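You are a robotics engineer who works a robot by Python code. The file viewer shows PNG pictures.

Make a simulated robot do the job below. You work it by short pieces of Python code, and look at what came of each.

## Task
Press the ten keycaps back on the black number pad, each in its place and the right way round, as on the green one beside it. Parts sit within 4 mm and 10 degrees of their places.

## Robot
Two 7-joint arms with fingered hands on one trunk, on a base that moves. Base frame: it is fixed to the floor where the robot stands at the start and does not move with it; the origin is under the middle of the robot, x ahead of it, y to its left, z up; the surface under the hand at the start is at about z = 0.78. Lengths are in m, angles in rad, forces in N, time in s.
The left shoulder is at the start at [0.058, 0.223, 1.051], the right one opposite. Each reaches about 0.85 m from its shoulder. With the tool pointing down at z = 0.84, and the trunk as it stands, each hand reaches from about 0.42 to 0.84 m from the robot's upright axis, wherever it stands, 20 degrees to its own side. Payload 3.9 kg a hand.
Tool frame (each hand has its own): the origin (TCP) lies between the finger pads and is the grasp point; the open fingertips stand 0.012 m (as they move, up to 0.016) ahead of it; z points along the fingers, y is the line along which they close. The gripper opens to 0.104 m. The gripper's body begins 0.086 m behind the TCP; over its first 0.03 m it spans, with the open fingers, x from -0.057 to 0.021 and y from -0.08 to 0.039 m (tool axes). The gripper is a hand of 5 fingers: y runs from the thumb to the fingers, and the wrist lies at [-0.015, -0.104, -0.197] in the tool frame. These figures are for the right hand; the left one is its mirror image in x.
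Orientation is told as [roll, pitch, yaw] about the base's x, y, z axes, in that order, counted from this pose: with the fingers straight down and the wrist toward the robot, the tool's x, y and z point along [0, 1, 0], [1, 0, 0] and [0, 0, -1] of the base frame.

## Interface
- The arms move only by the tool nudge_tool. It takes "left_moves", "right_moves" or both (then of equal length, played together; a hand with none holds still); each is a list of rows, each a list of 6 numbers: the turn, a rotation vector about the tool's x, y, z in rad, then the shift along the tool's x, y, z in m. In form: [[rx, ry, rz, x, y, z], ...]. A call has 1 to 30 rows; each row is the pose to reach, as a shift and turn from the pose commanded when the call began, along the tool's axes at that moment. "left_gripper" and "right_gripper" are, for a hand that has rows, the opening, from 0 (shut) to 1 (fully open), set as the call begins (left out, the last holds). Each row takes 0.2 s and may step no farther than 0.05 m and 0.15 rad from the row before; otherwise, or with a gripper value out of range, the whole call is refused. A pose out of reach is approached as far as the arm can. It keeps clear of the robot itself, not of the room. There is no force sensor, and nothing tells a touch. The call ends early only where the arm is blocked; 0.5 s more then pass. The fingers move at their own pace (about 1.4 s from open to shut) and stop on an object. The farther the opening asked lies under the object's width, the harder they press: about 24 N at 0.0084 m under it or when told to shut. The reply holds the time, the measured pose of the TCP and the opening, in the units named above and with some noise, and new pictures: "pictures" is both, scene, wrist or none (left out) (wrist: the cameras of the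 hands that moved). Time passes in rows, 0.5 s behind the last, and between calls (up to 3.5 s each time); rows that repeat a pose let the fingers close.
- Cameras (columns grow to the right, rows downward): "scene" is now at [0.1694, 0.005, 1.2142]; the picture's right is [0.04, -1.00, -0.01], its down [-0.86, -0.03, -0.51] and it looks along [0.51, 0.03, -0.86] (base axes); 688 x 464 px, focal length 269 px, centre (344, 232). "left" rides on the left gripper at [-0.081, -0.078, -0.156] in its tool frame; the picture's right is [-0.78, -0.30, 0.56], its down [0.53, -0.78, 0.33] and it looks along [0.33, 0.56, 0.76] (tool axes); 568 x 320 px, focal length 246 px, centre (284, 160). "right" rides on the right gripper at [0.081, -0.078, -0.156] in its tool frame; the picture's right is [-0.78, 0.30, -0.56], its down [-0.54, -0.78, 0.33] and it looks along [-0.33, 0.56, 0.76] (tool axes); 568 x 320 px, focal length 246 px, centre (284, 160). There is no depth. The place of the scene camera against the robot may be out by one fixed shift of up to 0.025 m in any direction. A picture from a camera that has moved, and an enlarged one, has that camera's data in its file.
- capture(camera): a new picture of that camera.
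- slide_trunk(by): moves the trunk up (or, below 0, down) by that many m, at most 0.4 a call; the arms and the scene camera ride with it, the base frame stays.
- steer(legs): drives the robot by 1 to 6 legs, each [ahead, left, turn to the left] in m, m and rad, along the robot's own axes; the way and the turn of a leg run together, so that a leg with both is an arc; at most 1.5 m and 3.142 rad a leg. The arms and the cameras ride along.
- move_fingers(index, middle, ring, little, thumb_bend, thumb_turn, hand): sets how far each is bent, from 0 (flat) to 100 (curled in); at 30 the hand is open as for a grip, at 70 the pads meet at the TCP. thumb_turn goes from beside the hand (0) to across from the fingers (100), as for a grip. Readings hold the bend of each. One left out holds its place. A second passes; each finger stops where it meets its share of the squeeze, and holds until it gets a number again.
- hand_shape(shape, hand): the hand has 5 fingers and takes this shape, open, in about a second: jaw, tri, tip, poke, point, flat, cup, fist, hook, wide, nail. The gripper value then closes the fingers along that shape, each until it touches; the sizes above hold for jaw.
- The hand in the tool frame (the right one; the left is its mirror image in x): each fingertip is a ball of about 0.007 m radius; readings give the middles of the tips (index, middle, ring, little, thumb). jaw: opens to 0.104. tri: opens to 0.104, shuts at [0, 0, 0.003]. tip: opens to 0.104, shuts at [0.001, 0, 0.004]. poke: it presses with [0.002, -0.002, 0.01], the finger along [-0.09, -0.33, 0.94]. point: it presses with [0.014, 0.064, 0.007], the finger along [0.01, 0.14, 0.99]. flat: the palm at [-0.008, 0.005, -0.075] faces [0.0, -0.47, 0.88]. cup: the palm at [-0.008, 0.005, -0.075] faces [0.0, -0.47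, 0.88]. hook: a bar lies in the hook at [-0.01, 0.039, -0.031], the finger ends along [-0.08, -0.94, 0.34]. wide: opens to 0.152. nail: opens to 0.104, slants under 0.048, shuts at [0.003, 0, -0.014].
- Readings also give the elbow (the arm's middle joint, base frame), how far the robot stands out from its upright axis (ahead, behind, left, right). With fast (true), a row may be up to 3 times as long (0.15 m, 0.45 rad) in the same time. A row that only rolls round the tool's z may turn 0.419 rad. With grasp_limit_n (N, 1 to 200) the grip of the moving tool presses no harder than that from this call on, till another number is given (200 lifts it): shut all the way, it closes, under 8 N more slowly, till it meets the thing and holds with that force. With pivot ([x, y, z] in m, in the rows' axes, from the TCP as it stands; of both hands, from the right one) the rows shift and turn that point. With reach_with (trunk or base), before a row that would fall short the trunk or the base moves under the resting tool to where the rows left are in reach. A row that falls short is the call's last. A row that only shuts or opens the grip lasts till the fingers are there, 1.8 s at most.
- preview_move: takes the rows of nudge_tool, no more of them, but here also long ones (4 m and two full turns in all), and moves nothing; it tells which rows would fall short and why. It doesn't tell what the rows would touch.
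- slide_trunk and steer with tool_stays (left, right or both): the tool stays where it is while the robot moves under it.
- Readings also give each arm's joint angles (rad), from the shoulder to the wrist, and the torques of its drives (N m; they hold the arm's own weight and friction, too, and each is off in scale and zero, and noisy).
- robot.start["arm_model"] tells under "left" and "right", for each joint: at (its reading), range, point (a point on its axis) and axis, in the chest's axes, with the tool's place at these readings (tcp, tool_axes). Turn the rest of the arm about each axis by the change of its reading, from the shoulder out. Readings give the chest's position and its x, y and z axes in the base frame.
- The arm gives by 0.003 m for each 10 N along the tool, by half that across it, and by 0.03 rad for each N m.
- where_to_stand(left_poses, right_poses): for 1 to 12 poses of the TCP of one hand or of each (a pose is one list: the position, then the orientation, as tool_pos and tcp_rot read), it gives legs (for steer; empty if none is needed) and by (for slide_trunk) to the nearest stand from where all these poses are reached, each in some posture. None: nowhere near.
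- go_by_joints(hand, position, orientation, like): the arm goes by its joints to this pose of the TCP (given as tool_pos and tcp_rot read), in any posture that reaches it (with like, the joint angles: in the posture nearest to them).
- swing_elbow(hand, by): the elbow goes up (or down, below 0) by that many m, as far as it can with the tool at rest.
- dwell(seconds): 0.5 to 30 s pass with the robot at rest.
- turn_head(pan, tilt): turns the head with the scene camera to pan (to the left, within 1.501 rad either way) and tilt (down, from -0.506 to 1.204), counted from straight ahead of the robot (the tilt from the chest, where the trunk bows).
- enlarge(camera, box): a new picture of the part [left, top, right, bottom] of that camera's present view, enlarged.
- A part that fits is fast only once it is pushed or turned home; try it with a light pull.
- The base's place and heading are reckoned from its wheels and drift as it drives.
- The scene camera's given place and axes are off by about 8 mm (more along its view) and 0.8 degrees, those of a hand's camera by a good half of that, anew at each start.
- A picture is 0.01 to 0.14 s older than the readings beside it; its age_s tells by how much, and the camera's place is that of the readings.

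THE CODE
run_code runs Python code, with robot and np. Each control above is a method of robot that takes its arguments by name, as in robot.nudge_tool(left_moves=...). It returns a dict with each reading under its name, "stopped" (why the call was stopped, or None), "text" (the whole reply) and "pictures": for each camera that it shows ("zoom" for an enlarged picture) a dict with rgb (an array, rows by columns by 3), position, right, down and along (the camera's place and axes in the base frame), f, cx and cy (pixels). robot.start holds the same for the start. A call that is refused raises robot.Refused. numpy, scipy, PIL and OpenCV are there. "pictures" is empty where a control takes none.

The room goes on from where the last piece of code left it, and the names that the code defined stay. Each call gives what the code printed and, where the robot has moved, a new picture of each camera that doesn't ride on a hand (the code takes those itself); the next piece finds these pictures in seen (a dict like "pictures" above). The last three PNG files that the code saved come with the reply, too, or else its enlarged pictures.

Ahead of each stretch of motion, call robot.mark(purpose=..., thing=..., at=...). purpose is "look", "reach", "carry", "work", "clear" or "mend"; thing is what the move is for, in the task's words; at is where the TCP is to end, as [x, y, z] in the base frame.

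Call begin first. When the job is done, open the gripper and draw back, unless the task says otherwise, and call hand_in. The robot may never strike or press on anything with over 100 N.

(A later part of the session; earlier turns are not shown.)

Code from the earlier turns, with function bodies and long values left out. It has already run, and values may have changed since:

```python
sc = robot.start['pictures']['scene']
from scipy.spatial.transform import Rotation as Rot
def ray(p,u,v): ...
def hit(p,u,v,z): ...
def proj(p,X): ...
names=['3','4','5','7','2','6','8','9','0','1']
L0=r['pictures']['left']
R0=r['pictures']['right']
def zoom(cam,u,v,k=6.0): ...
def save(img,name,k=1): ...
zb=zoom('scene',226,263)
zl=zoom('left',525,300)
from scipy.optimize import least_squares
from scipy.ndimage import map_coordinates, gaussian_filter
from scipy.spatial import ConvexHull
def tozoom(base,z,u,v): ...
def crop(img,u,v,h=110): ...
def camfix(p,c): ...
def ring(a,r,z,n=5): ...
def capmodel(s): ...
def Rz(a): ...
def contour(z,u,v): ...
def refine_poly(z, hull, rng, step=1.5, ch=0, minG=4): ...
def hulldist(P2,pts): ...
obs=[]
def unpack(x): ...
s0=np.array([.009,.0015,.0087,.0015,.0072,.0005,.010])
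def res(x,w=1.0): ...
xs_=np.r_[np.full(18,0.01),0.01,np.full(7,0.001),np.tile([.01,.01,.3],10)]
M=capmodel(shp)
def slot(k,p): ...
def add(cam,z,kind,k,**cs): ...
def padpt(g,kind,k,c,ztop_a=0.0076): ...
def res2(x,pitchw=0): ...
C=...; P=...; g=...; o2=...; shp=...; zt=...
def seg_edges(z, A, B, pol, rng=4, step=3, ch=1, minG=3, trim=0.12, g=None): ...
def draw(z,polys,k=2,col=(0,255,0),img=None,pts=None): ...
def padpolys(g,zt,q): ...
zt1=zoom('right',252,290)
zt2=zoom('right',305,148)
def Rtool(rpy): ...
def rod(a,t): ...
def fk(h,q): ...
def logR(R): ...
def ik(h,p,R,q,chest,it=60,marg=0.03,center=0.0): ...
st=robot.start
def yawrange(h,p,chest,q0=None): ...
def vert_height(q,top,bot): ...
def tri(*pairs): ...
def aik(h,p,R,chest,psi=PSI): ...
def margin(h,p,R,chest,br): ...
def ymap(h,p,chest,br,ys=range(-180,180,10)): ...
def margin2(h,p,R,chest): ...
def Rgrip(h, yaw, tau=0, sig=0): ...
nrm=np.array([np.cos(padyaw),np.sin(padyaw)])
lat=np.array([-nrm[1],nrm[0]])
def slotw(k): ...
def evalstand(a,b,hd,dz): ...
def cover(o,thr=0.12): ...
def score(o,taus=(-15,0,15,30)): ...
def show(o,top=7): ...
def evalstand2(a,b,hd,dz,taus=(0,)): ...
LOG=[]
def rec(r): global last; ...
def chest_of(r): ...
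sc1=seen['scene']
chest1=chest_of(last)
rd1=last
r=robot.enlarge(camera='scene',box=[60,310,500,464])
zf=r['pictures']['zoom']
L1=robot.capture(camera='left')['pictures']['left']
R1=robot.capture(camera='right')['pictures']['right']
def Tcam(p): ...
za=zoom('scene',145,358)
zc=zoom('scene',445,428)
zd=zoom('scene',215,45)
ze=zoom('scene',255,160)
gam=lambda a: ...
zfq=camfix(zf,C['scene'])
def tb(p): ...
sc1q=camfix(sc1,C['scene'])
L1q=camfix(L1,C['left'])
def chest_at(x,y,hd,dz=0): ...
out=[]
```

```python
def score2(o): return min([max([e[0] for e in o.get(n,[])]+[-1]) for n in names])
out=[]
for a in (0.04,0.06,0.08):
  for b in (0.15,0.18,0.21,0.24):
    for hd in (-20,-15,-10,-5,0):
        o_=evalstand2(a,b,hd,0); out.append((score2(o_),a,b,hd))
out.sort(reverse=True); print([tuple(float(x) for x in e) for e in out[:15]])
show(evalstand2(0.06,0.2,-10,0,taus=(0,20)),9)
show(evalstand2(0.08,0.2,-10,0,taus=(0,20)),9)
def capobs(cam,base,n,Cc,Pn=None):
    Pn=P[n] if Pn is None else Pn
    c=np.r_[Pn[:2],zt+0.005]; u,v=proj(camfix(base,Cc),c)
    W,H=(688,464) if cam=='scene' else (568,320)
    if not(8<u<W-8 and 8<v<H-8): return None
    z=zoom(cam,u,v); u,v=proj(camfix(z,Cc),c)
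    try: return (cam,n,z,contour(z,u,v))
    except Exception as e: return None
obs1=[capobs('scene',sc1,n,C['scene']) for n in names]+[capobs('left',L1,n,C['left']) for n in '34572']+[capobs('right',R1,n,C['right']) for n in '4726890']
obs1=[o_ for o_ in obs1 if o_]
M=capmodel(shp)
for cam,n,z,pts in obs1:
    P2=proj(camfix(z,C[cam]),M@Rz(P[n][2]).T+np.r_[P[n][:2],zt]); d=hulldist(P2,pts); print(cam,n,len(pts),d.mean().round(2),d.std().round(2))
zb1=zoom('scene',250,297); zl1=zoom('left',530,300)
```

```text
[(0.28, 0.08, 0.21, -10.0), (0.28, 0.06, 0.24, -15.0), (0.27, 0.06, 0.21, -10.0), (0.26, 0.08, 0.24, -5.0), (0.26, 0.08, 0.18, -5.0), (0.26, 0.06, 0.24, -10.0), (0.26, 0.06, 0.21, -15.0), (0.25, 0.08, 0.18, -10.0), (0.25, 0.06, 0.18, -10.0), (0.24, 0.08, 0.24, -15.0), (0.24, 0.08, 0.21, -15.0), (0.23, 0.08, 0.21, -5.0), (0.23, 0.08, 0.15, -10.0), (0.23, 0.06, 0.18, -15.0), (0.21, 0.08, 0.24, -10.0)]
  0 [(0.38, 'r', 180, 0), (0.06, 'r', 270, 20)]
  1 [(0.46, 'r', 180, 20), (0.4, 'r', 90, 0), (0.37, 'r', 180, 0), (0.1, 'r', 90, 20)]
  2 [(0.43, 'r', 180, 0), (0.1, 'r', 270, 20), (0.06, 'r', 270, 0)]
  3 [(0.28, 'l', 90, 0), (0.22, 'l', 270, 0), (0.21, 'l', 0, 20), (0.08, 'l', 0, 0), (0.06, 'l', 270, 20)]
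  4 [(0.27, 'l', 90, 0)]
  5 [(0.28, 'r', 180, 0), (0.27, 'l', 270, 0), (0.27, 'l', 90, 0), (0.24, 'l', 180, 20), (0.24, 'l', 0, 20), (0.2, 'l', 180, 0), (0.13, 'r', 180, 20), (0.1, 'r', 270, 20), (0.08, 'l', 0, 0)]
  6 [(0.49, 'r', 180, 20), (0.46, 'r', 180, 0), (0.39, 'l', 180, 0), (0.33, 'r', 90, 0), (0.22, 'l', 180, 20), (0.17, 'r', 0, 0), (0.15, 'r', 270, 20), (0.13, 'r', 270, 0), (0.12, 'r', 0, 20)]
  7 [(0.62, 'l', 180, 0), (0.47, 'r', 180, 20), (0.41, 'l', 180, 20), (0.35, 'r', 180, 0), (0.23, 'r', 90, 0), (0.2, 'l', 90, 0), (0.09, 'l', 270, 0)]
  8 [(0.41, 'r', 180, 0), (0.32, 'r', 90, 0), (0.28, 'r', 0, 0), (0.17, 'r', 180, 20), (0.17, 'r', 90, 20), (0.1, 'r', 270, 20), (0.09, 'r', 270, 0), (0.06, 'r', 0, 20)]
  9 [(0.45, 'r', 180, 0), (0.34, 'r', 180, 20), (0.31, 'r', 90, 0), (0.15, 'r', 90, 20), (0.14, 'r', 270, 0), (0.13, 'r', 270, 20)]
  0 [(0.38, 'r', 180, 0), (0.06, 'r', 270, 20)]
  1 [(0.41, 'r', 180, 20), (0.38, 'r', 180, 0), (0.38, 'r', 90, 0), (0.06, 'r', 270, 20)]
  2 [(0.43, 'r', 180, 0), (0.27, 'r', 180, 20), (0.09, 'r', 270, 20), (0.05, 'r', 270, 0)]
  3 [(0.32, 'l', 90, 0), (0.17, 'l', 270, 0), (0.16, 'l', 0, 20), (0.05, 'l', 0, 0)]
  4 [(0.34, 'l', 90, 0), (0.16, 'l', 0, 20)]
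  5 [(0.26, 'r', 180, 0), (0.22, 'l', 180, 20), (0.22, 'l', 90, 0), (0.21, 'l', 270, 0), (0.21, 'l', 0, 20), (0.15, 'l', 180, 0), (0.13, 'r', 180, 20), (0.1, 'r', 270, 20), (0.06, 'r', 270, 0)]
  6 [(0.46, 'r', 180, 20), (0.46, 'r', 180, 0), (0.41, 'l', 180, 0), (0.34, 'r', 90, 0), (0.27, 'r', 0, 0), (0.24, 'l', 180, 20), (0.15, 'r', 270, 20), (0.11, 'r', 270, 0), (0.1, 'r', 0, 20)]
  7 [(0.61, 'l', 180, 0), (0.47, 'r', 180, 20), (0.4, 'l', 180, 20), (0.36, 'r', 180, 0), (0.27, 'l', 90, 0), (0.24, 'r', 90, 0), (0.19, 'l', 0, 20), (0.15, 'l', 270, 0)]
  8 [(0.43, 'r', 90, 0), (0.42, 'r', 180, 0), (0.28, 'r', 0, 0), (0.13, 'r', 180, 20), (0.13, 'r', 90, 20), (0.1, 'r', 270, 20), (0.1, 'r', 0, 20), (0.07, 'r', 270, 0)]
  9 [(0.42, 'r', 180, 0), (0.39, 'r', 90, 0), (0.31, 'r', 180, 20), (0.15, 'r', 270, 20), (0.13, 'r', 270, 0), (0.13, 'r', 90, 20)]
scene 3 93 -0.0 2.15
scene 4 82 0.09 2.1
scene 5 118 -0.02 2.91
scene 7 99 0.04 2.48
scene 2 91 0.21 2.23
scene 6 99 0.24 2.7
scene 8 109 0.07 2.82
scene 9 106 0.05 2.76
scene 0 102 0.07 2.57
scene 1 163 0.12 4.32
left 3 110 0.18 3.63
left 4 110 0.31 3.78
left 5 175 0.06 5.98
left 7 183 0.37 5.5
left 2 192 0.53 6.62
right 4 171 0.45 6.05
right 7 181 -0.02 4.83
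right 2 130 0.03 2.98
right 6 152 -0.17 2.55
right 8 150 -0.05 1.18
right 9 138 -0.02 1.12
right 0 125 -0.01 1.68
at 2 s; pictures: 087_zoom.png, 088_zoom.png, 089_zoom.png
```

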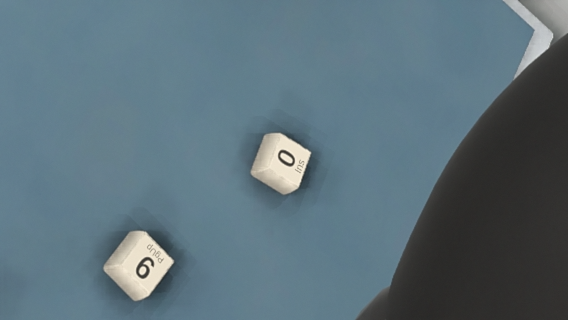

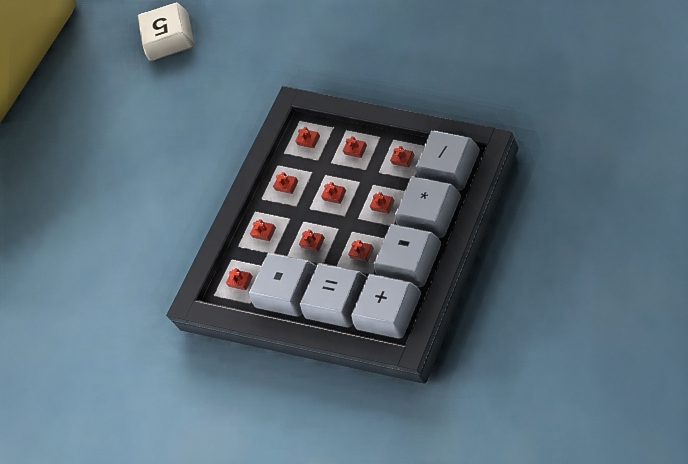

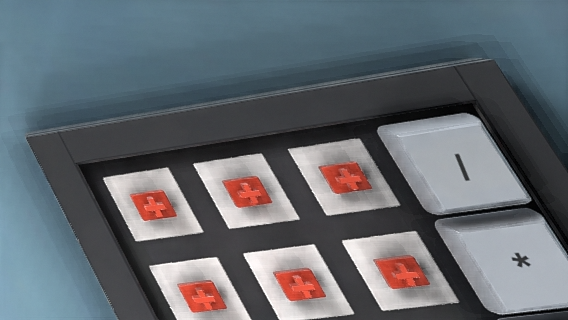

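```python
def hull_pts(pts,n=40):
    return pts[np.linspace(0,len(pts)-1,min(n,len(pts))).astype(int)]
# pad edge measurement: white squares (edges not hidden by caps)
G=dict(p=0.01905,w=0.00693,zw=0.0119,zr=0.0152,o=0.0467,i=0.0394,zc=0.0256,zx=0.0187)
SQ=np.array([(1,1),(1,-1),(-1,-1),(-1,1)],float)
def padX(pose,X): return np.asarray(X)@Rz(pose[3]).T+pose[:3]
def pad_edges(z,q,pose,filled,rng=4,mask=None,step=3):
    gimg=gaussian_filter(z['rgb'][...,1].astype(float),0.7)
    M=capmodel(shp); occ=[]
    for k in filled:
        occ.append(ConvexHull(proj(q,padX(pose,M+np.r_[slot(k,G['p']),G['zc']-shp[6]]))).equations)
    out=[]
    for k in '0123456789':
        if k in filled: continue
        X=np.c_[slot(k,G['p'])+SQ*G['w'],np.full(4,G['zw'])]; U=proj(q,padX(pose,X)); c=U.mean(0)
        for i in range(4):
            A,B=U[i],U[(i+1)%4]; t=B-A; n=np.array([t[1],-t[0]]); pol=1 if n@(A-c)>0 else -1
            E=seg_edges(z,A,B,pol,rng=rng,step=step,g=gimg,minG=12)
            if len(E)==0: continue
            ok=np.ones(len(E),bool)
            for eq in occ: ok&=(E@eq[:,:2].T+eq[:,2]).max(1)>3
            if mask is not None: ok&=~mask[E[:,1].astype(int),E[:,0].astype(int)]
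            if ok.sum()>=3: out.append((k,i,E[ok]))
    return out
def linedist(A,B,E):
    t=(B-A)/np.linalg.norm(B-A); return (E-A)@np.array([t[1],-t[0]])
def pad_res(q,pose,edges,w=None,zw=None):
    w=G['w'] if w is None else w; zw=G['zw'] if zw is None else zw
    ks=np.array([slot(k,G['p']) for k,i,E in edges]); ii=np.array([i for k,i,E in edges]); zz=np.full((len(ii),1),zw)
    A=proj(q,padX(pose,np.c_[ks+SQ[ii]*w,zz])); B=proj(q,padX(pose,np.c_[ks+SQ[(ii+1)%4]*w,zz]))
    return np.concatenate([linedist(A[j],B[j],e[2]) for j,e in enumerate(edges)])
PAD=np.r_[g[:2],zt,g[2]]; filled=list('/*-+=.')
def fit_shift(z,q,pose,filled,rng0=10):
    # slide the picture's model onto the edges, return edges
    q=dict(q)
    for rng in (rng0,4,2.5):
        ed=pad_edges(z,q,pose,filled,rng)
        def f(d):
            qq=dict(q);qq['cx']=q['cx']+d[0];qq['cy']=q['cy']+d[1]; return pad_res(qq,pose,ed)
        d=least_squares(f,[0,0],loss='soft_l1',f_scale=0.5).x; q['cx']+=d[0]; q['cy']+=d[1]
    return ed
pobs=[(cam,z,fit_shift(z,camfix(z,C[cam]),PAD,filled)) for cam,z in (('scene',zb),('left',zl),('scene',zb1),('left',zl1))]
allobs=[(c,n,z,hull_pts(p)) for c,n,z,p in obs+obs1]
def res3(x,verbose=False):
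    Cc,zt_,s,Pp=unpack(x); pose=np.r_[x[56:58],zt_,x[58]]; M=capmodel(s); out=[]
    for cam,n,z,pts in allobs:
        d=hulldist(proj(camfix(z,Cc[cam]),M@Rz(Pp[n][2]).T+np.r_[Pp[n][:2],zt_]),pts); out.append(d*0.7)
        if verbose: print(cam,n,round(d.mean(),2),round(d.std(),2),end=' | ')
    for cam,z,ed in pobs:
        d=pad_res(camfix(z,Cc[cam]),pose,ed,x[59],x[60]); out.append(d*0.4)
        if verbose: print('\npad',cam,len(d),d.mean().round(2),d.std().round(2))
    pr=np.concatenate([Cc['scene'][:3]/0.015,Cc['scene'][3:]/0.01,Cc['left'][:3]/0.004,Cc['left'][3:]/0.006,Cc['right'][:3]/0.004,Cc['right'][3:]/0.006,(s-s0)/0.002,[(x[60]-0.0119)/0.001]])
    return np.concatenate(out+[pr/3]*9)
x3=np.r_[o2.x[:56],g[:3],G['w'],G['zw']]
o3=least_squares(res3,x3,x_scale=np.r_[xs_,0.01,0.01,0.1,0.001,0.001],loss='soft_l1',max_nfev=25)
res3(o3.x,True)
C3,zt3,shp3,P3=unpack(o3.x); print(C3,zt3,shp3*1000,o3.x[56:])
save(draw(zb1,[],pts=np.vstack([e[2] for e in pobs[2][2]])),'a.png')
```

```text
scene 3 -0.02 0.71 | scene 4 -0.09 0.39 | scene 5 -0.14 0.45 | scene 7 -0.14 0.66 | scene 2 -0.07 0.9 | scene 6 -0.01 1.0 | scene 8 -0.03 0.35 | scene 9 -0.03 0.32 | scene 0 -0.03 0.32 | scene 1 0.23 0.15 | left 3 -0.24 2.17 | left 4 -0.21 2.21 | left 5 -0.2 0.54 | left 7 0.11 0.5 | right 7 0.18 1.03 | right 2 0.2 1.43 | right 6 0.12 0.29 | right 8 0.01 0.16 | right 9 0.0 0.4 | scene 3 -0.08 0.84 | scene 4 0.0 0.41 | scene 5 -0.12 0.27 | scene 7 -0.11 0.55 | scene 2 0.05 0.53 | scene 6 0.06 0.37 | scene 8 -0.02 0.17 | scene 9 -0.06 0.56 | scene 0 0.0 0.54 | scene 1 0.11 0.16 | left 3 -0.21 0.43 | left 4 -0.12 0.66 | left 5 -0.17 0.55 | left 7 0.09 0.7 | left 2 0.14 0.86 | right 4 0.03 1.11 | right 7 -0.04 3.2 | right 2 -0.06 1.02 | right 6 -0.12 1.41 | right 8 -0.06 0.3 | right 9 -0.05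 0.44 | right 0 -0.03 0.84 | 
pad scene 392 -0.01 0.31

pad left 328 -0.03 0.36

pad scene 327 -0.01 0.38

pad left 425 0.04 0.45
{'scene': array([ 0.0109, -0.0044, -0.0087, -0.0043,  0.0079, -0.0055]), 'left': array([-0.0097,  0.0009, -0.0113,  0.0021,  0.0126,  0.0051]), 'right': array([ 0.0022,  0.0053,  0.0028, -0.0017, -0.0008,  0.    ])} 0.7875385444975407 [ 9.0567  1.8853  8.6129  0.933   7.3287 -0.4557  9.4965] [ 0.3514  0.2039 -0.1686  0.007   0.0125]
at 2 s; pictures: a.png
```

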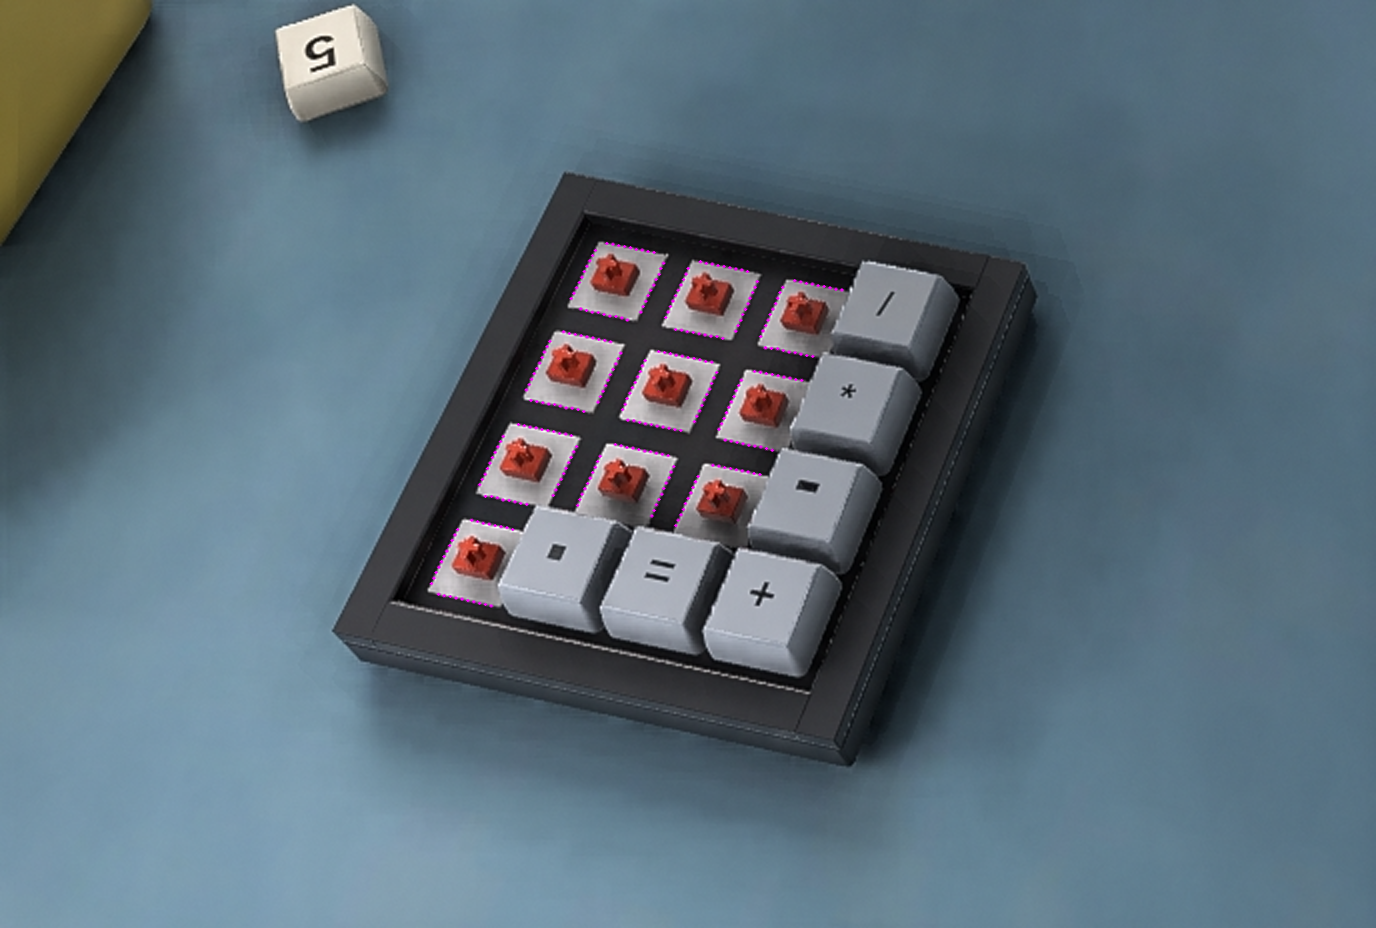

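```python
def vkey(z): return tuple(np.round(z['position'],4))
VK=[]
for c,n,z,p in allobs:
    if vkey(z) not in VK: VK.append(vkey(z))
def res4(x,verbose=False,st_=0.0008,sr_=0.002):
    Cc,zt_,s,Pp=unpack(x); pose=np.r_[x[56:58],zt_,x[58]]; M=capmodel(s); out=[]; V=x[61:].reshape(-1,6)
    for cam,n,z,pts in allobs:
        d=hulldist(proj(camfix(z,Cc[cam]+V[VK.index(vkey(z))]),M@Rz(Pp[n][2]).T+np.r_[Pp[n][:2],zt_]),pts); out.append(d*0.7)
        if verbose: print(cam,n,round(d.mean(),2),round(d.std(),2),end=' | ')
    for cam,z,ed in pobs:
        d=pad_res(camfix(z,Cc[cam]+V[VK.index(vkey(z))]),pose,ed,x[59],x[60]); out.append(d*0.4)
        if verbose: print('\npad',cam,len(d),d.mean().round(2),d.std().round(2),end='')
    pr=np.concatenate([Cc['scene'][:3]/0.015,Cc['scene'][3:]/0.01,Cc['left'][:3]/0.004,Cc['left'][3:]/0.006,Cc['right'][:3]/0.004,Cc['right'][3:]/0.006,(s-s0)/0.002,[(x[60]-0.0119)/0.001],(V[:,:3]/st_).ravel(),(V[:,3:]/sr_).ravel()])
    return np.concatenate(out+[pr/3]*9)
o4=least_squares(res4,np.r_[x3,np.zeros(6*len(VK))],x_scale=np.r_[xs_,0.01,0.01,0.1,0.001,0.001,np.full(6*len(VK),0.003)],loss='soft_l1',max_nfev=20)
res4(o4.x,True)
C4,zt4,shp4,P4=unpack(o4.x); print('\n',C4,zt4,shp4*1000,o4.x[56:61]); print(VK); print(o4.x[61:].reshape(-1,6))
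```

```text
scene 3 0.04 0.3 | scene 4 0.02 0.27 | scene 5 -0.16 0.41 | scene 7 -0.18 0.52 | scene 2 -0.04 0.48 | scene 6 -0.07 0.66 | scene 8 -0.07 0.14 | scene 9 -0.04 0.19 | scene 0 -0.03 0.17 | scene 1 0.06 0.14 | left 3 -0.05 0.19 | left 4 -0.03 0.16 | left 5 -0.17 0.43 | left 7 0.06 0.11 | right 7 -0.0 0.58 | right 2 0.08 0.19 | right 6 0.08 0.14 | right 8 0.04 0.14 | right 9 0.02 0.12 | scene 3 -0.02 0.26 | scene 4 0.05 0.23 | scene 5 -0.14 0.26 | scene 7 -0.13 0.54 | scene 2 0.04 0.15 | scene 6 0.02 0.23 | scene 8 -0.06 0.13 | scene 9 -0.07 0.17 | scene 0 -0.02 0.1 | scene 1 -0.01 0.15 | left 3 -0.07 0.23 | left 4 -0.06 0.25 | left 5 -0.2 0.26 | left 7 0.03 0.14 | left 2 0.09 0.19 | right 4 0.08 0.28 | right 7 0.09 0.19 | right 2 0.05 0.18 | right 6 0.05 0.16 | right 8 0.07 0.12 | right 9 0.06 0.11 | right 0 0.05 0.12 | 
pad scene 392 0.02 0.17
pad left 328 -0.07 0.15
pad scene 327 0.06 0.14
pad left 425 0.03 0.12
 {'scene': array([ 0.0115, -0.0028, -0.0023, -0.0006,  0.0048, -0.0079]), 'left': array([-0.0043,  0.002 , -0.0086,  0.0044, -0.0013,  0.0032]), 'right': array([-0.001 , -0.0002,  0.0073, -0.005 ,  0.0004, -0.0032])} 0.7818040626191223 [ 9.0746  1.9075  8.6368  0.9157  7.4147 -0.4158  9.4922] [ 0.3551  0.205  -0.1625  0.007   0.0122]
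[(np.float64(0.1694), np.float64(0.005), np.float64(1.2142)), (np.float64(0.4456), np.float64(0.2406), np.float64(1.1962)), (np.float64(0.4146), np.float64(-0.0242), np.float64(1.1715)), (np.float64(0.1123), np.float64(0.005), np.float64(1.3463)), (np.float64(0.447), np.float64(0.241), np.float64(1.3054)), (np.float64(0.4177), np.float64(-0.0249), np.float64(1.2782))]
[[-0.     -0.0007  0.0002 -0.0001  0.0002 -0.0002]
 [-0.0003 -0.     -0.      0.0005 -0.0013  0.0004]
 [-0.0003  0.0002  0.0013 -0.0012 -0.0001 -0.0007]
 [ 0.      0.0007 -0.0002  0.      0.     -0.0001]
 [ 0.0001  0.0001 -0.0002 -0.0001  0.0011 -0.    ]
 [ 0.0002 -0.0002 -0.001   0.0007  0.0001  0.0003]]
at 2 s; pictures: none, as the robot has not moved
```

```python
C,zt,shp,P=unpack(o4.x); shp[5]=0.0002; shp[4]=0.00756
PAD=np.r_[o4.x[56:58],zt,o4.x[58]]; G['w']=0.007; G['zw']=0.012
d=0.065*nrm+0.205*lat-np.array([-0.0013,0.0002]); th=-0.1625
v=Rz(-th/2)[:2,:2]@d/(np.sin(th/2)/(th/2)); print(d,v)
robot.mark(purpose='reach',thing='keycap 8',at=[0.535,-0.172,0.80])
r=rec(robot.steer(legs=[[float(v[0]),float(v[1]),th]])); print(r['text'])
```

```text
[0.0983 0.1917] [0.0825 0.1993]
time_s: 4.3
left_tool_pos: [0.6692, 0.4267, 1.1506]
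left_tcp_rot: [-0.003, 0.002, -0.163]
left_finger_gap: 0.1038
left_shape: jaw
left_bend: [30.0, 30.0, 30.0, 30.0, 30.0, 97.0]
left_fingertips: [[-0.0054, 0.0579, 0.0026], [0.0113, 0.0592, 0.0044], [0.0285, 0.0602, -0.0004], [0.0434, 0.0569, -0.0189], [0.0, -0.0589, 0.0019]]
left_joint angles: [1.276, 0.721, -0.386, 1.691, 0.89, -1.96, 0.401]
left_joint torques: [14.74, 3.09, 2.37, 0.98, -0.04, 0.81, 0.0]
left_elbow: [0.4301, 0.5794, 1.1057]
right_tool_pos: [0.5699, 0.0074, 1.1231]
right_tcp_rot: [-0.004, 0.006, -0.161]
right_finger_gap: 0.1036
right_shape: jaw
right_bend: [30.0, 30.0, 30.0, 30.0, 30.0, 97.0]
right_fingertips: [[0.0062, 0.0585, 0.0032], [-0.0109, 0.0591, 0.0045], [-0.0282, 0.0591, -0.0003], [-0.043, 0.0569, -0.0191], [0.0004, -0.0587, 0.0012]]
right_joint angles: [1.745, 0.595, -1.241, 1.866, -1.965, 1.714, -1.972]
right_joint torques: [17.84, -0.41, 5.47, 0.74, -0.8, -0.18, 0.08]
right_elbow: [0.3323, -0.2398, 1.2131]
trunk travel left (down, up): [-0.286, 0.105]
robot x, y, heading: [0.0984, 0.1918, -0.162]
stands out: [0.6, 0.375, 0.512, 0.461]
chest position: [0.0849, 0.1963, 1.172]
chest axes: [[0.9858, -0.1621, -0.0433], [0.1622, 0.9868, -0.0006], [0.0428, -0.0064, 0.9991]]
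head pan, tilt: [0.04, 0.869]
at 4 s; pictures: scene
```

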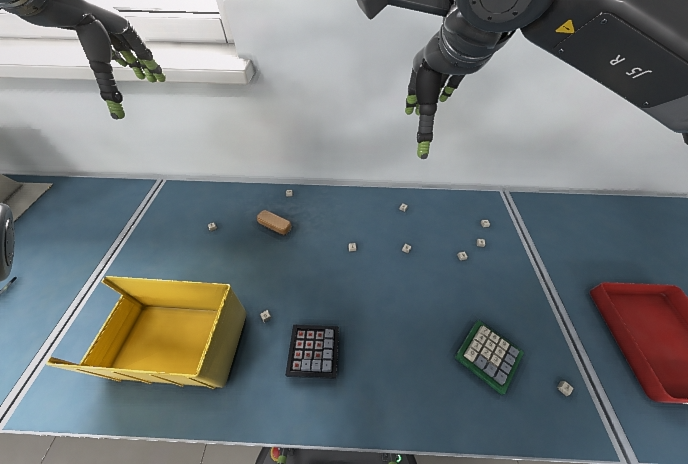

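```python
sc2=seen['scene']; rd2=last; chest2=chest_of(last)
obs2=[capobs('scene',sc2,n,C['scene']) for n in names]
zb2=zoom('scene',314,351)
L2=robot.capture(camera='left')['pictures']['left']; R2=robot.capture(camera='right')['pictures']['right']
M=capmodel(shp)
def f(x):
    out=[]
    for cam,n,z,pts in obs2:
        X=(M@Rz(P[n][2]).T+np.r_[P[n][:2],zt]-[0.4,0.1,0])@Rz(x[2]).T+[0.4+x[0],0.1+x[1],x[3]]
        out.append(hulldist(proj(camfix(z,C[cam]),X),hull_pts(pts)))
    return np.concatenate(out)
oo=least_squares(f,np.zeros(4),x_scale=0.01,loss='soft_l1'); print(oo.x,oo.fun.std())
robot.mark(purpose='reach',thing='keycap 8',at=[0.535,-0.172,0.80])
r=rec(robot.hand_shape(shape='tip',hand='right')); print(r['text'])
Rr=robot.capture(camera='right')['pictures']['right']; save(Rr['rgb'],'a.png',2)
save(zb2['rgb'],'b.png',1.5)
save(zoom('scene',435,100,3)['rgb'],'c.png',1.5)
```

```text
[0.0008 0.0013 0.002  0.0006] 0.4144712561891662
time_s: 5.2
left_tool_pos: [0.669, 0.4265, 1.1508]
left_tcp_rot: [-0.003, 0.002, -0.163]
left_finger_gap: 0.1038
left_shape: jaw
left_bend: [30.0, 30.0, 30.0, 30.0, 30.0, 97.0]
left_fingertips: [[-0.0054, 0.0579, 0.0026], [0.0113, 0.0592, 0.0044], [0.0285, 0.0602, -0.0004], [0.0434, 0.0569, -0.0189], [0.0, -0.0589, 0.0019]]
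left_joint angles: [1.276, 0.721, -0.386, 1.689, 0.888, -1.96, 0.401]
left_joint torques: [14.94, 3.57, 2.3, 0.62, -0.09, 0.99, -0.05]
left_elbow: [0.4301, 0.5794, 1.1057]
right_tool_pos: [0.5697, 0.0072, 1.1233]
right_tcp_rot: [-0.004, 0.006, -0.163]
right_finger_gap: 0.103
right_shape: tip
right_bend: [31.0, 90.0, 92.0, 92.0, 30.0, 97.0]
right_fingertips: [[0.0006, 0.0581, 0.0023], [-0.0088, -0.0033, -0.0433], [-0.0253, -0.0083, -0.0498], [-0.0372, -0.0081, -0.0557], [0.0004, -0.0587, 0.0012]]
right_joint angles: [1.745, 0.595, -1.239, 1.866, -1.965, 1.714, -1.972]
right_joint torques: [17.7, -0.64, 5.31, 0.26, -0.8, -0.27, 0.0]
right_elbow: [0.3323, -0.2398, 1.2131]
trunk travel left (down, up): [-0.286, 0.105]
robot x, y, heading: [0.0983, 0.1917, -0.162]
stands out: [0.6, 0.375, 0.512, 0.461]
chest position: [0.0846, 0.1964, 1.172]
chest axes: [[0.9858, -0.1622, -0.0431], [0.1623, 0.9867, -0.0007], [0.0426, -0.0063, 0.9991]]
head pan, tilt: [0.04, 0.869]
at 5 s; pictures: scene, a.png, b.png, c.png
```

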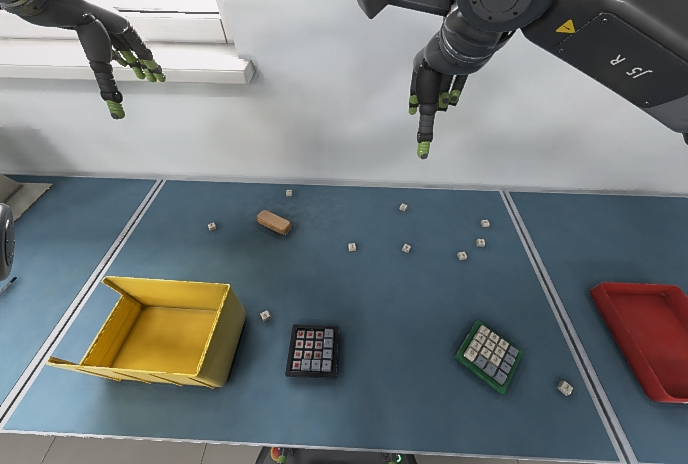

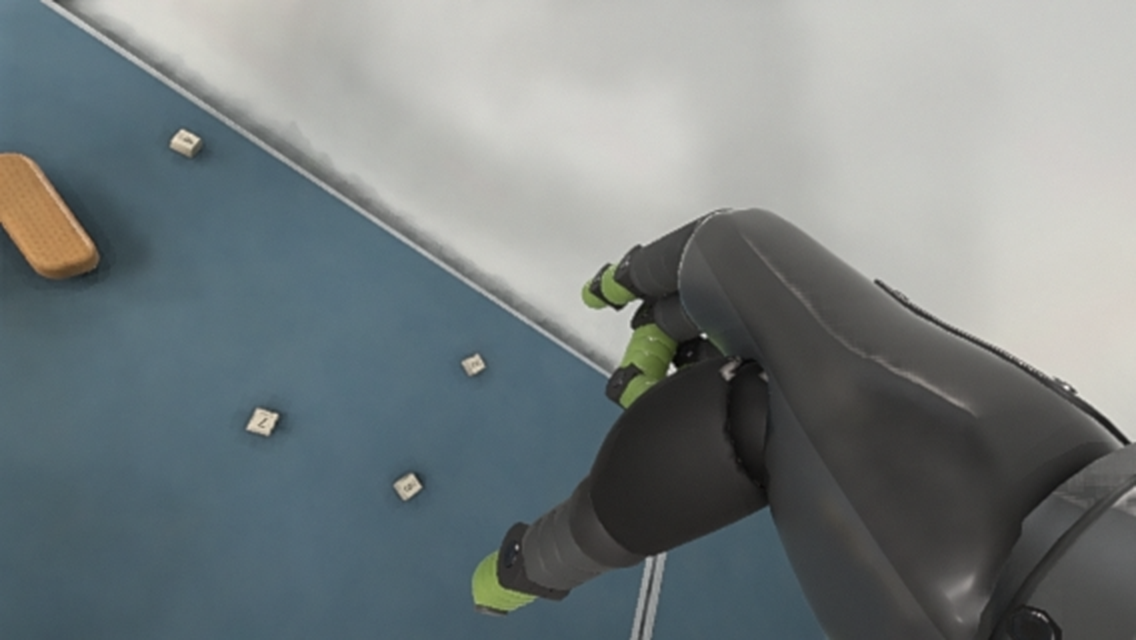

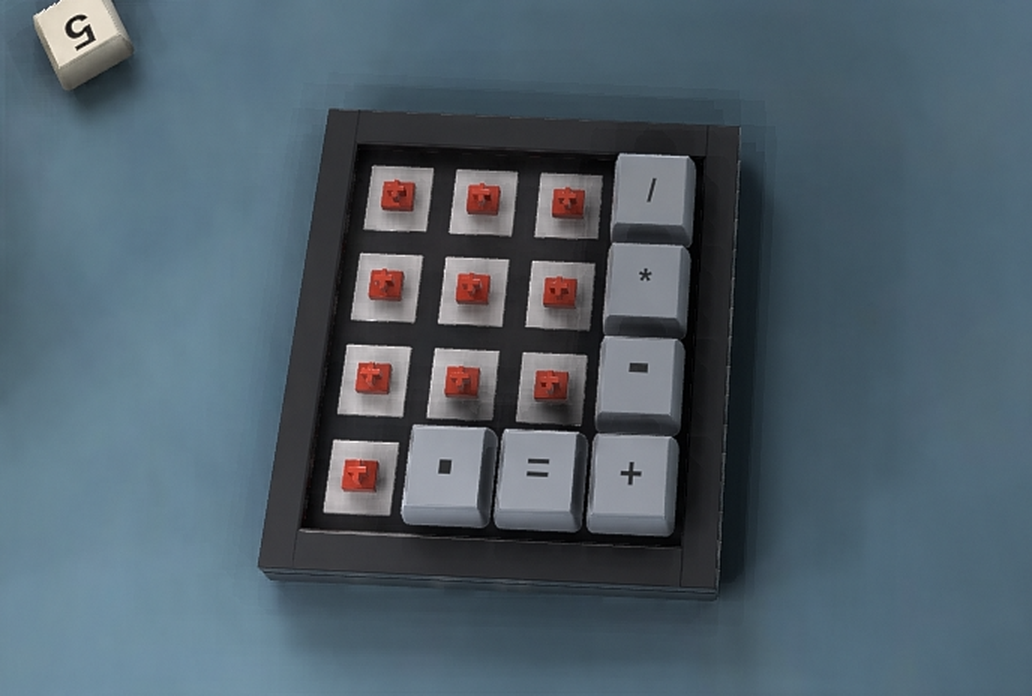

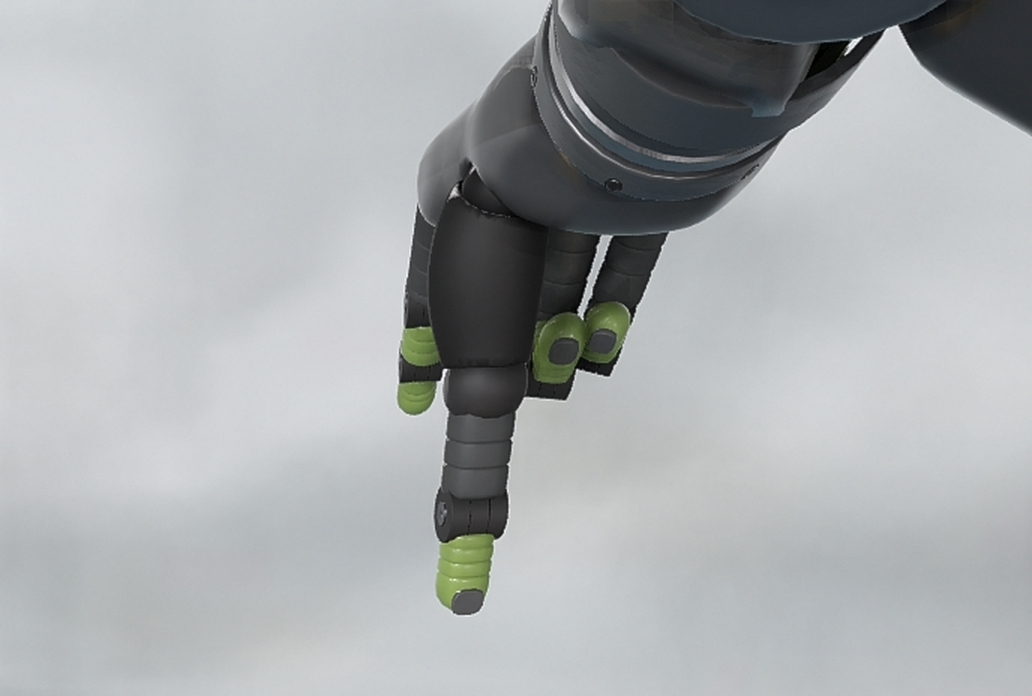

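```python
# shift the map by the measured drift of the drive
def drift(p2): return (np.r_[p2,0]-[0.4,0.1,0])@Rz(oo.x[2]).T+[0.4+oo.x[0],0.1+oo.x[1],0]
P={n:np.r_[drift(P[n][:2])[:2],P[n][2]+oo.x[2]] for n in names}; PAD=np.r_[drift(PAD[:2])[:2],zt,PAD[3]+oo.x[2]]
CMD={'right':dict(p=np.array([0.5698,0.0073,1.1232]),a=np.array([-0.162,0,0.])),'left':dict(p=np.array([0.6691,0.4266,1.1507]),a=np.array([-0.163,0,0.]))}
def Rcmd(h): return Rgrip(h,*CMD[h]['a'])
def bez(Pts,s):
    from math import comb
    n=len(Pts)-1; return sum(comb(n,i)*((1-s)**(n-i)*s**i)[:,None]*np.asarray(Pts[i],float) for i in range(n+1))
def plan(h,ctrl,a1=None,vmax=0.04,wmax=0.145,rot=(0.0,1.0),N=None,nmin=1,slow_end=0.0):
    # Bezier through control points (last = goal); angles blend over the part `rot` of the way
    p0=CMD[h]['p']; a0=CMD[h]['a']; a1=a0 if a1 is None else np.asarray(a1,float)
    s=np.linspace(0,1,601); X=bez([p0]+list(ctrl),s)
    u=np.clip((s-rot[0])/(rot[1]-rot[0]),0,1); A=a0+(a1-a0)*u[:,None]
    dl=np.linalg.norm(np.diff(X,axis=0),axis=1); da=np.linalg.norm(np.diff(A,axis=0),axis=1)
    c=np.maximum(dl/vmax,da/wmax)+1e-9; T=np.r_[0,np.cumsum(c)]; tot=T[-1]
    ramp=min(1.5,tot)
    n=N or max(nmin,int(np.ceil(tot+ramp)))
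    if N is None and n>30 and tot<=29.4: n=30
    r_=min(max(n-tot,1e-6),n/2) if (N is None and n>nmin) else min(max(n-tot,1e-6),max(2.0,n/4),n/2)
    t=np.arange(1,n+1.); vv=1/(n-r_)
    f=np.where(t<r_,vv*t*t/(2*r_),np.where(t>n-r_,1-vv*(n-t)**2/(2*r_),vv*(t-r_/2)))
    si=np.interp(f*tot,T,s)
    return [(np.array([np.interp(x,s,X[:,k]) for k in range(3)]),np.array([np.interp(x,s,A[:,k]) for k in range(3)])) for x in si]
def rows_of(h,poses):
    p0=CMD[h]['p']; R0_=Rcmd(h); rows=[]; prev=np.zeros(3)
    for p,a in poses:
        rv=Rot.from_matrix(R0_.T@Rgrip(h,*a)).as_rotvec(); n=np.linalg.norm(rv)
        if n>1e-6:
            alt=rv*(1-2*np.pi/n)
            if np.linalg.norm(alt-prev)<np.linalg.norm(rv-prev): rv=alt
        prev=rv; rows.append([float(x) for x in np.r_[rv,R0_.T@(p-p0)]])
    return rows
def preview(**hp):
    r=robot.preview_move(**{h+'_moves':rows_of(h,ps) for h,ps in hp.items()}); return r['text']
HIST=[]
def go(right=None,left=None,quiet=False,**kw):
    hp={h:ps for h,ps in (('right',right),('left',left)) if ps}
    n=max(len(ps) for ps in hp.values()); hp={h:list(ps)+[ps[-1]]*(n-len(ps)) for h,ps in hp.items()}
    r=rec(robot.nudge_tool(**{h+'_moves':rows_of(h,ps) for h,ps in hp.items()},**kw))
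    for h,ps in hp.items():
        CMD[h]=dict(p=ps[-1][0].copy(),a=ps[-1][1].copy())
        e=np.array(r[h+'_tool_pos'])-CMD[h]['p']; er=Rot.from_matrix(Rtool(r[h+'_tcp_rot'])@Rcmd(h).T).as_rotvec()
        HIST.append((h,dict(CMD[h]),LOG[-1]))
        if not quiet: print(h,'t',r['time_s'],'rows',n,'cmd',CMD[h]['p'],np.degrees(CMD[h]['a']).round(1),'err mm',(e*1000).round(1),'mrad',(er*1000).round(0),'gap',r[h+'_finger_gap'],'tips',r[h+'_fingertips'][0],r[h+'_fingertips'][4],'\n   q',r[h+'_joint angles'],'chest',r['chest position'])
    return r
def wrapto(a,ref): return ref+(a-ref+np.pi)%(2*np.pi)-np.pi
y8=wrapto(P['8'][2]+np.pi/2,-1.5); tgt=np.r_[P['8'][:2],zt+0.045]
ps=plan('right',[tgt+[0,0,0.12],tgt],[y8,0,0],rot=(0,0.85)); print(len(ps),np.degrees(y8)); print(preview(right=ps))
```

```text
12 -84.93593838380866
every row is in reach
right fingertips at the last pose, as now bent (base frame): [[0.538, -0.23, 0.826], [0.523, -0.17, 0.872], [0.507, -0.166, 0.879], [0.495, -0.167, 0.885], [0.527, -0.113, 0.826]]
at 5 s; pictures: scene
```

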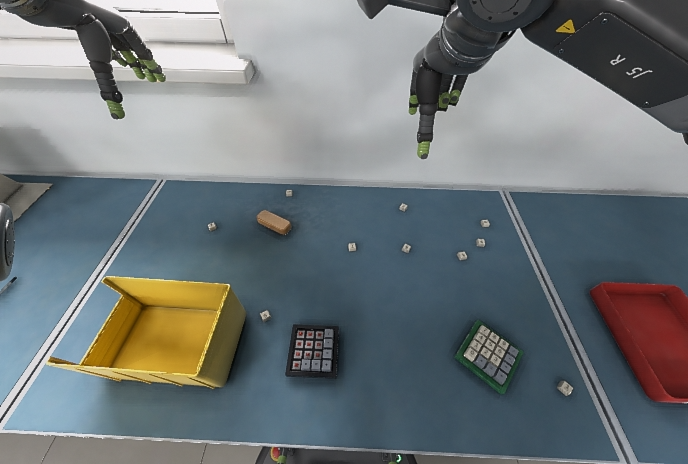

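```python
def slotw(k): return padX(PAD,np.r_[slot(k,G['p']),G['zc']])
def lerp(A,B,n): return [(A[0]+(B[0]-A[0])*s,A[1]+(B[1]-A[1])*s) for s in np.linspace(0,1,n+1)[1:]]
yp=PAD[3]+np.pi/2
chain=ps+[(np.r_[tgt[:2],zt+0.012],ps[-1][1]),(np.r_[tgt[:2],zt+0.08],ps[-1][1])]
chain+=lerp(chain[-1],(slotw('8')+[0,0,0.05],np.array([yp,0,0])),8)+[(slotw('8'),np.array([yp,0,0]))]
t=preview(right=chain); print(t)
if t.startswith('every row'):
    robot.mark(purpose='reach',thing='keycap 8',at=[float(x) for x in np.r_[P['8'][:2],zt+0.013]])
    r=go(right=ps,right_gripper=0.30)
    Rr=robot.capture(camera='right')['pictures']['right']; save(Rr['rgb'],'a.png',2)
    zA=zoom('right',280,225,3); save(zA['rgb'],'b.png',2)
    zS=zoom('scene',462,245); save(zS['rgb'],'c.png',1.5)
```

```text
every row is in reach
right fingertips at the last pose, as now bent (base frame): [[0.391, 0.268, 0.806], [0.391, 0.206, 0.852], [0.406, 0.199, 0.859], [0.418, 0.197, 0.865], [0.373, 0.152, 0.807]]
right t 8.7 rows 12 cmd [ 0.5354 -0.1716  0.8268] [-84.9   0.    0. ] err mm [-3.2  0.2  1.4] mrad [-3.  5.  2.] gap 0.0303 tips [-0.0005, 0.0221, 0.0039] [-0.0006, -0.0238, 0.0027] 
   q [1.368, 0.733, -1.686, 1.698, -2.258, 1.775, -0.812] chest [0.0845, 0.1951, 1.1707]
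at 9 s; pictures: scene, a.png, b.png, c.png
```

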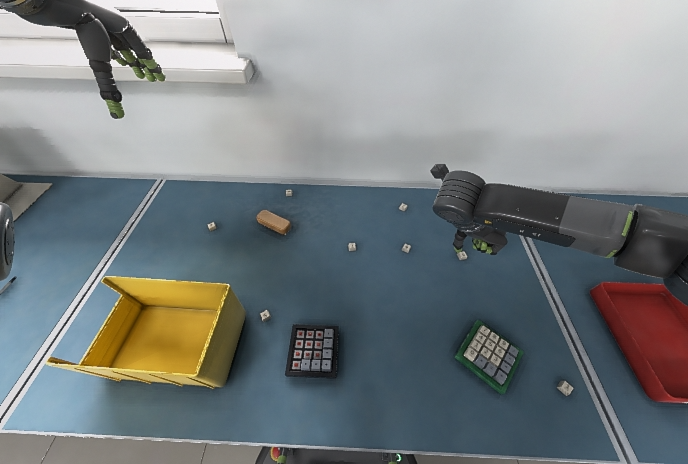

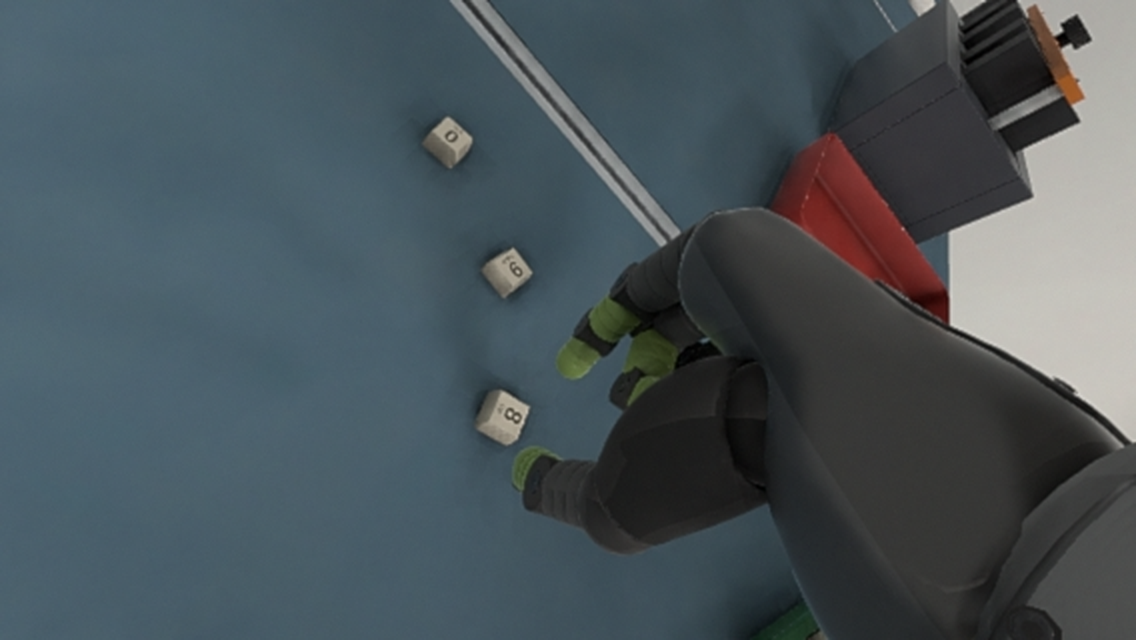

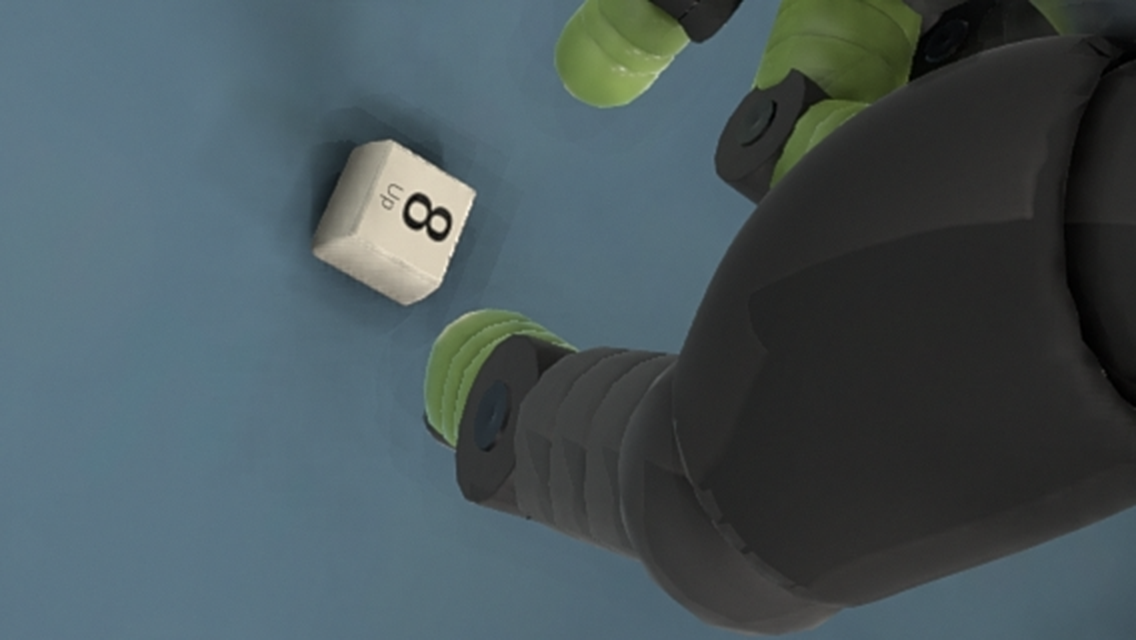

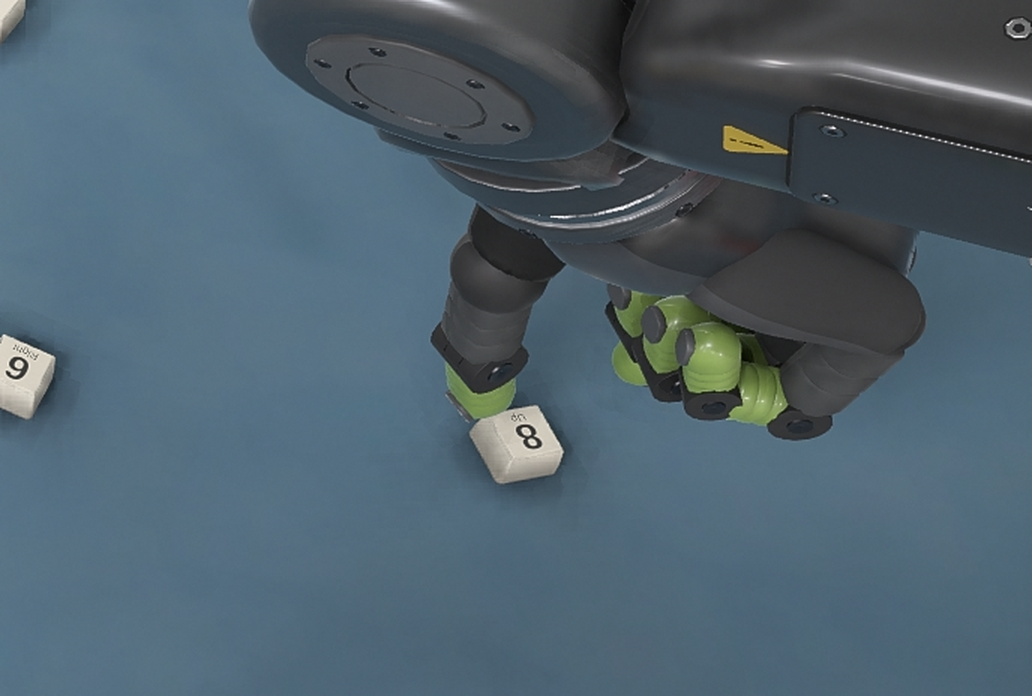

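```python
# nominal mounts in the tool frame
def nominal(h):
    s=1 if h=='right' else -1
    Rn=np.array([[-0.78,0.30*s,-0.56*s],[-0.54*s,-0.78,0.33],[-0.33*s,0.56,0.76]]).T
    return np.array([0.081*s,-0.078,-0.156]),Rot.from_rotvec([-0.6735,0.6715*s,2.505*s]).as_matrix()
for p_,rd in ((R0,st),(R1,rd1),(R2,rd2),(Rr,last)):
    o_,Rc=Tcam(p_); Rt=Rtool(rd['right_tcp_rot']); print(Rt.T@(o_-rd['right_tool_pos']),Rot.from_matrix(Rt.T@Rc).as_rotvec())
def toolcam(z,h,c):
    o_,Rn=nominal(h); q=dict(z); q['position']=o_; q['right'],q['down'],q['along']=Rn.T; return camfix(q,c)
def ballpoly(q,c,r):
    d=np.asarray(c)-q['position']; L=np.linalg.norm(d); d=d/L; a=np.cross(d,[1,0,0.1]); a/=np.linalg.norm(a); b=np.cross(d,a); t=np.linspace(0,2*np.pi,48,endpoint=False)[:,None]
    return proj(q,np.asarray(c)-d*r*r/L+(np.cos(t)*a+np.sin(t)*b)*r*np.sqrt(1-r*r/L/L))
zi=zoom('right',290,180); zth=zoom('right',268,235); zc8=zoom('right',252,209)
tips=np.array(last['right_fingertips']); t0_=np.array(st['right_fingertips'])
ims=[]
for z,cs in ((zi,[(tips[0],.007)]),(zth,[(tips[4],.0085)]),(zt1,[(t0_[4],.0085)]),(zt2,[(t0_[i],.007) for i in range(3)])):
    q=toolcam(z,'right',C['right']); ims.append(draw(z,[ballpoly(q,c,r_) for c,r_ in cs],k=1.25,col=(255,0,0)))
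save(np.vstack([np.hstack(ims[:2]),np.hstack(ims[2:])]),'a.png')
rdA=last
```

```text
[ 0.0825 -0.078  -0.1584] [-0.6753  0.6738  2.5051]
[ 0.0815 -0.0777 -0.1553] [-0.6735  0.6665  2.5068]
[ 0.0817 -0.0786 -0.1569] [-0.6767  0.6706  2.5088]
[ 0.0819 -0.0782 -0.1561] [-0.6718  0.671   2.5064]
at 9 s; pictures: a.png
```

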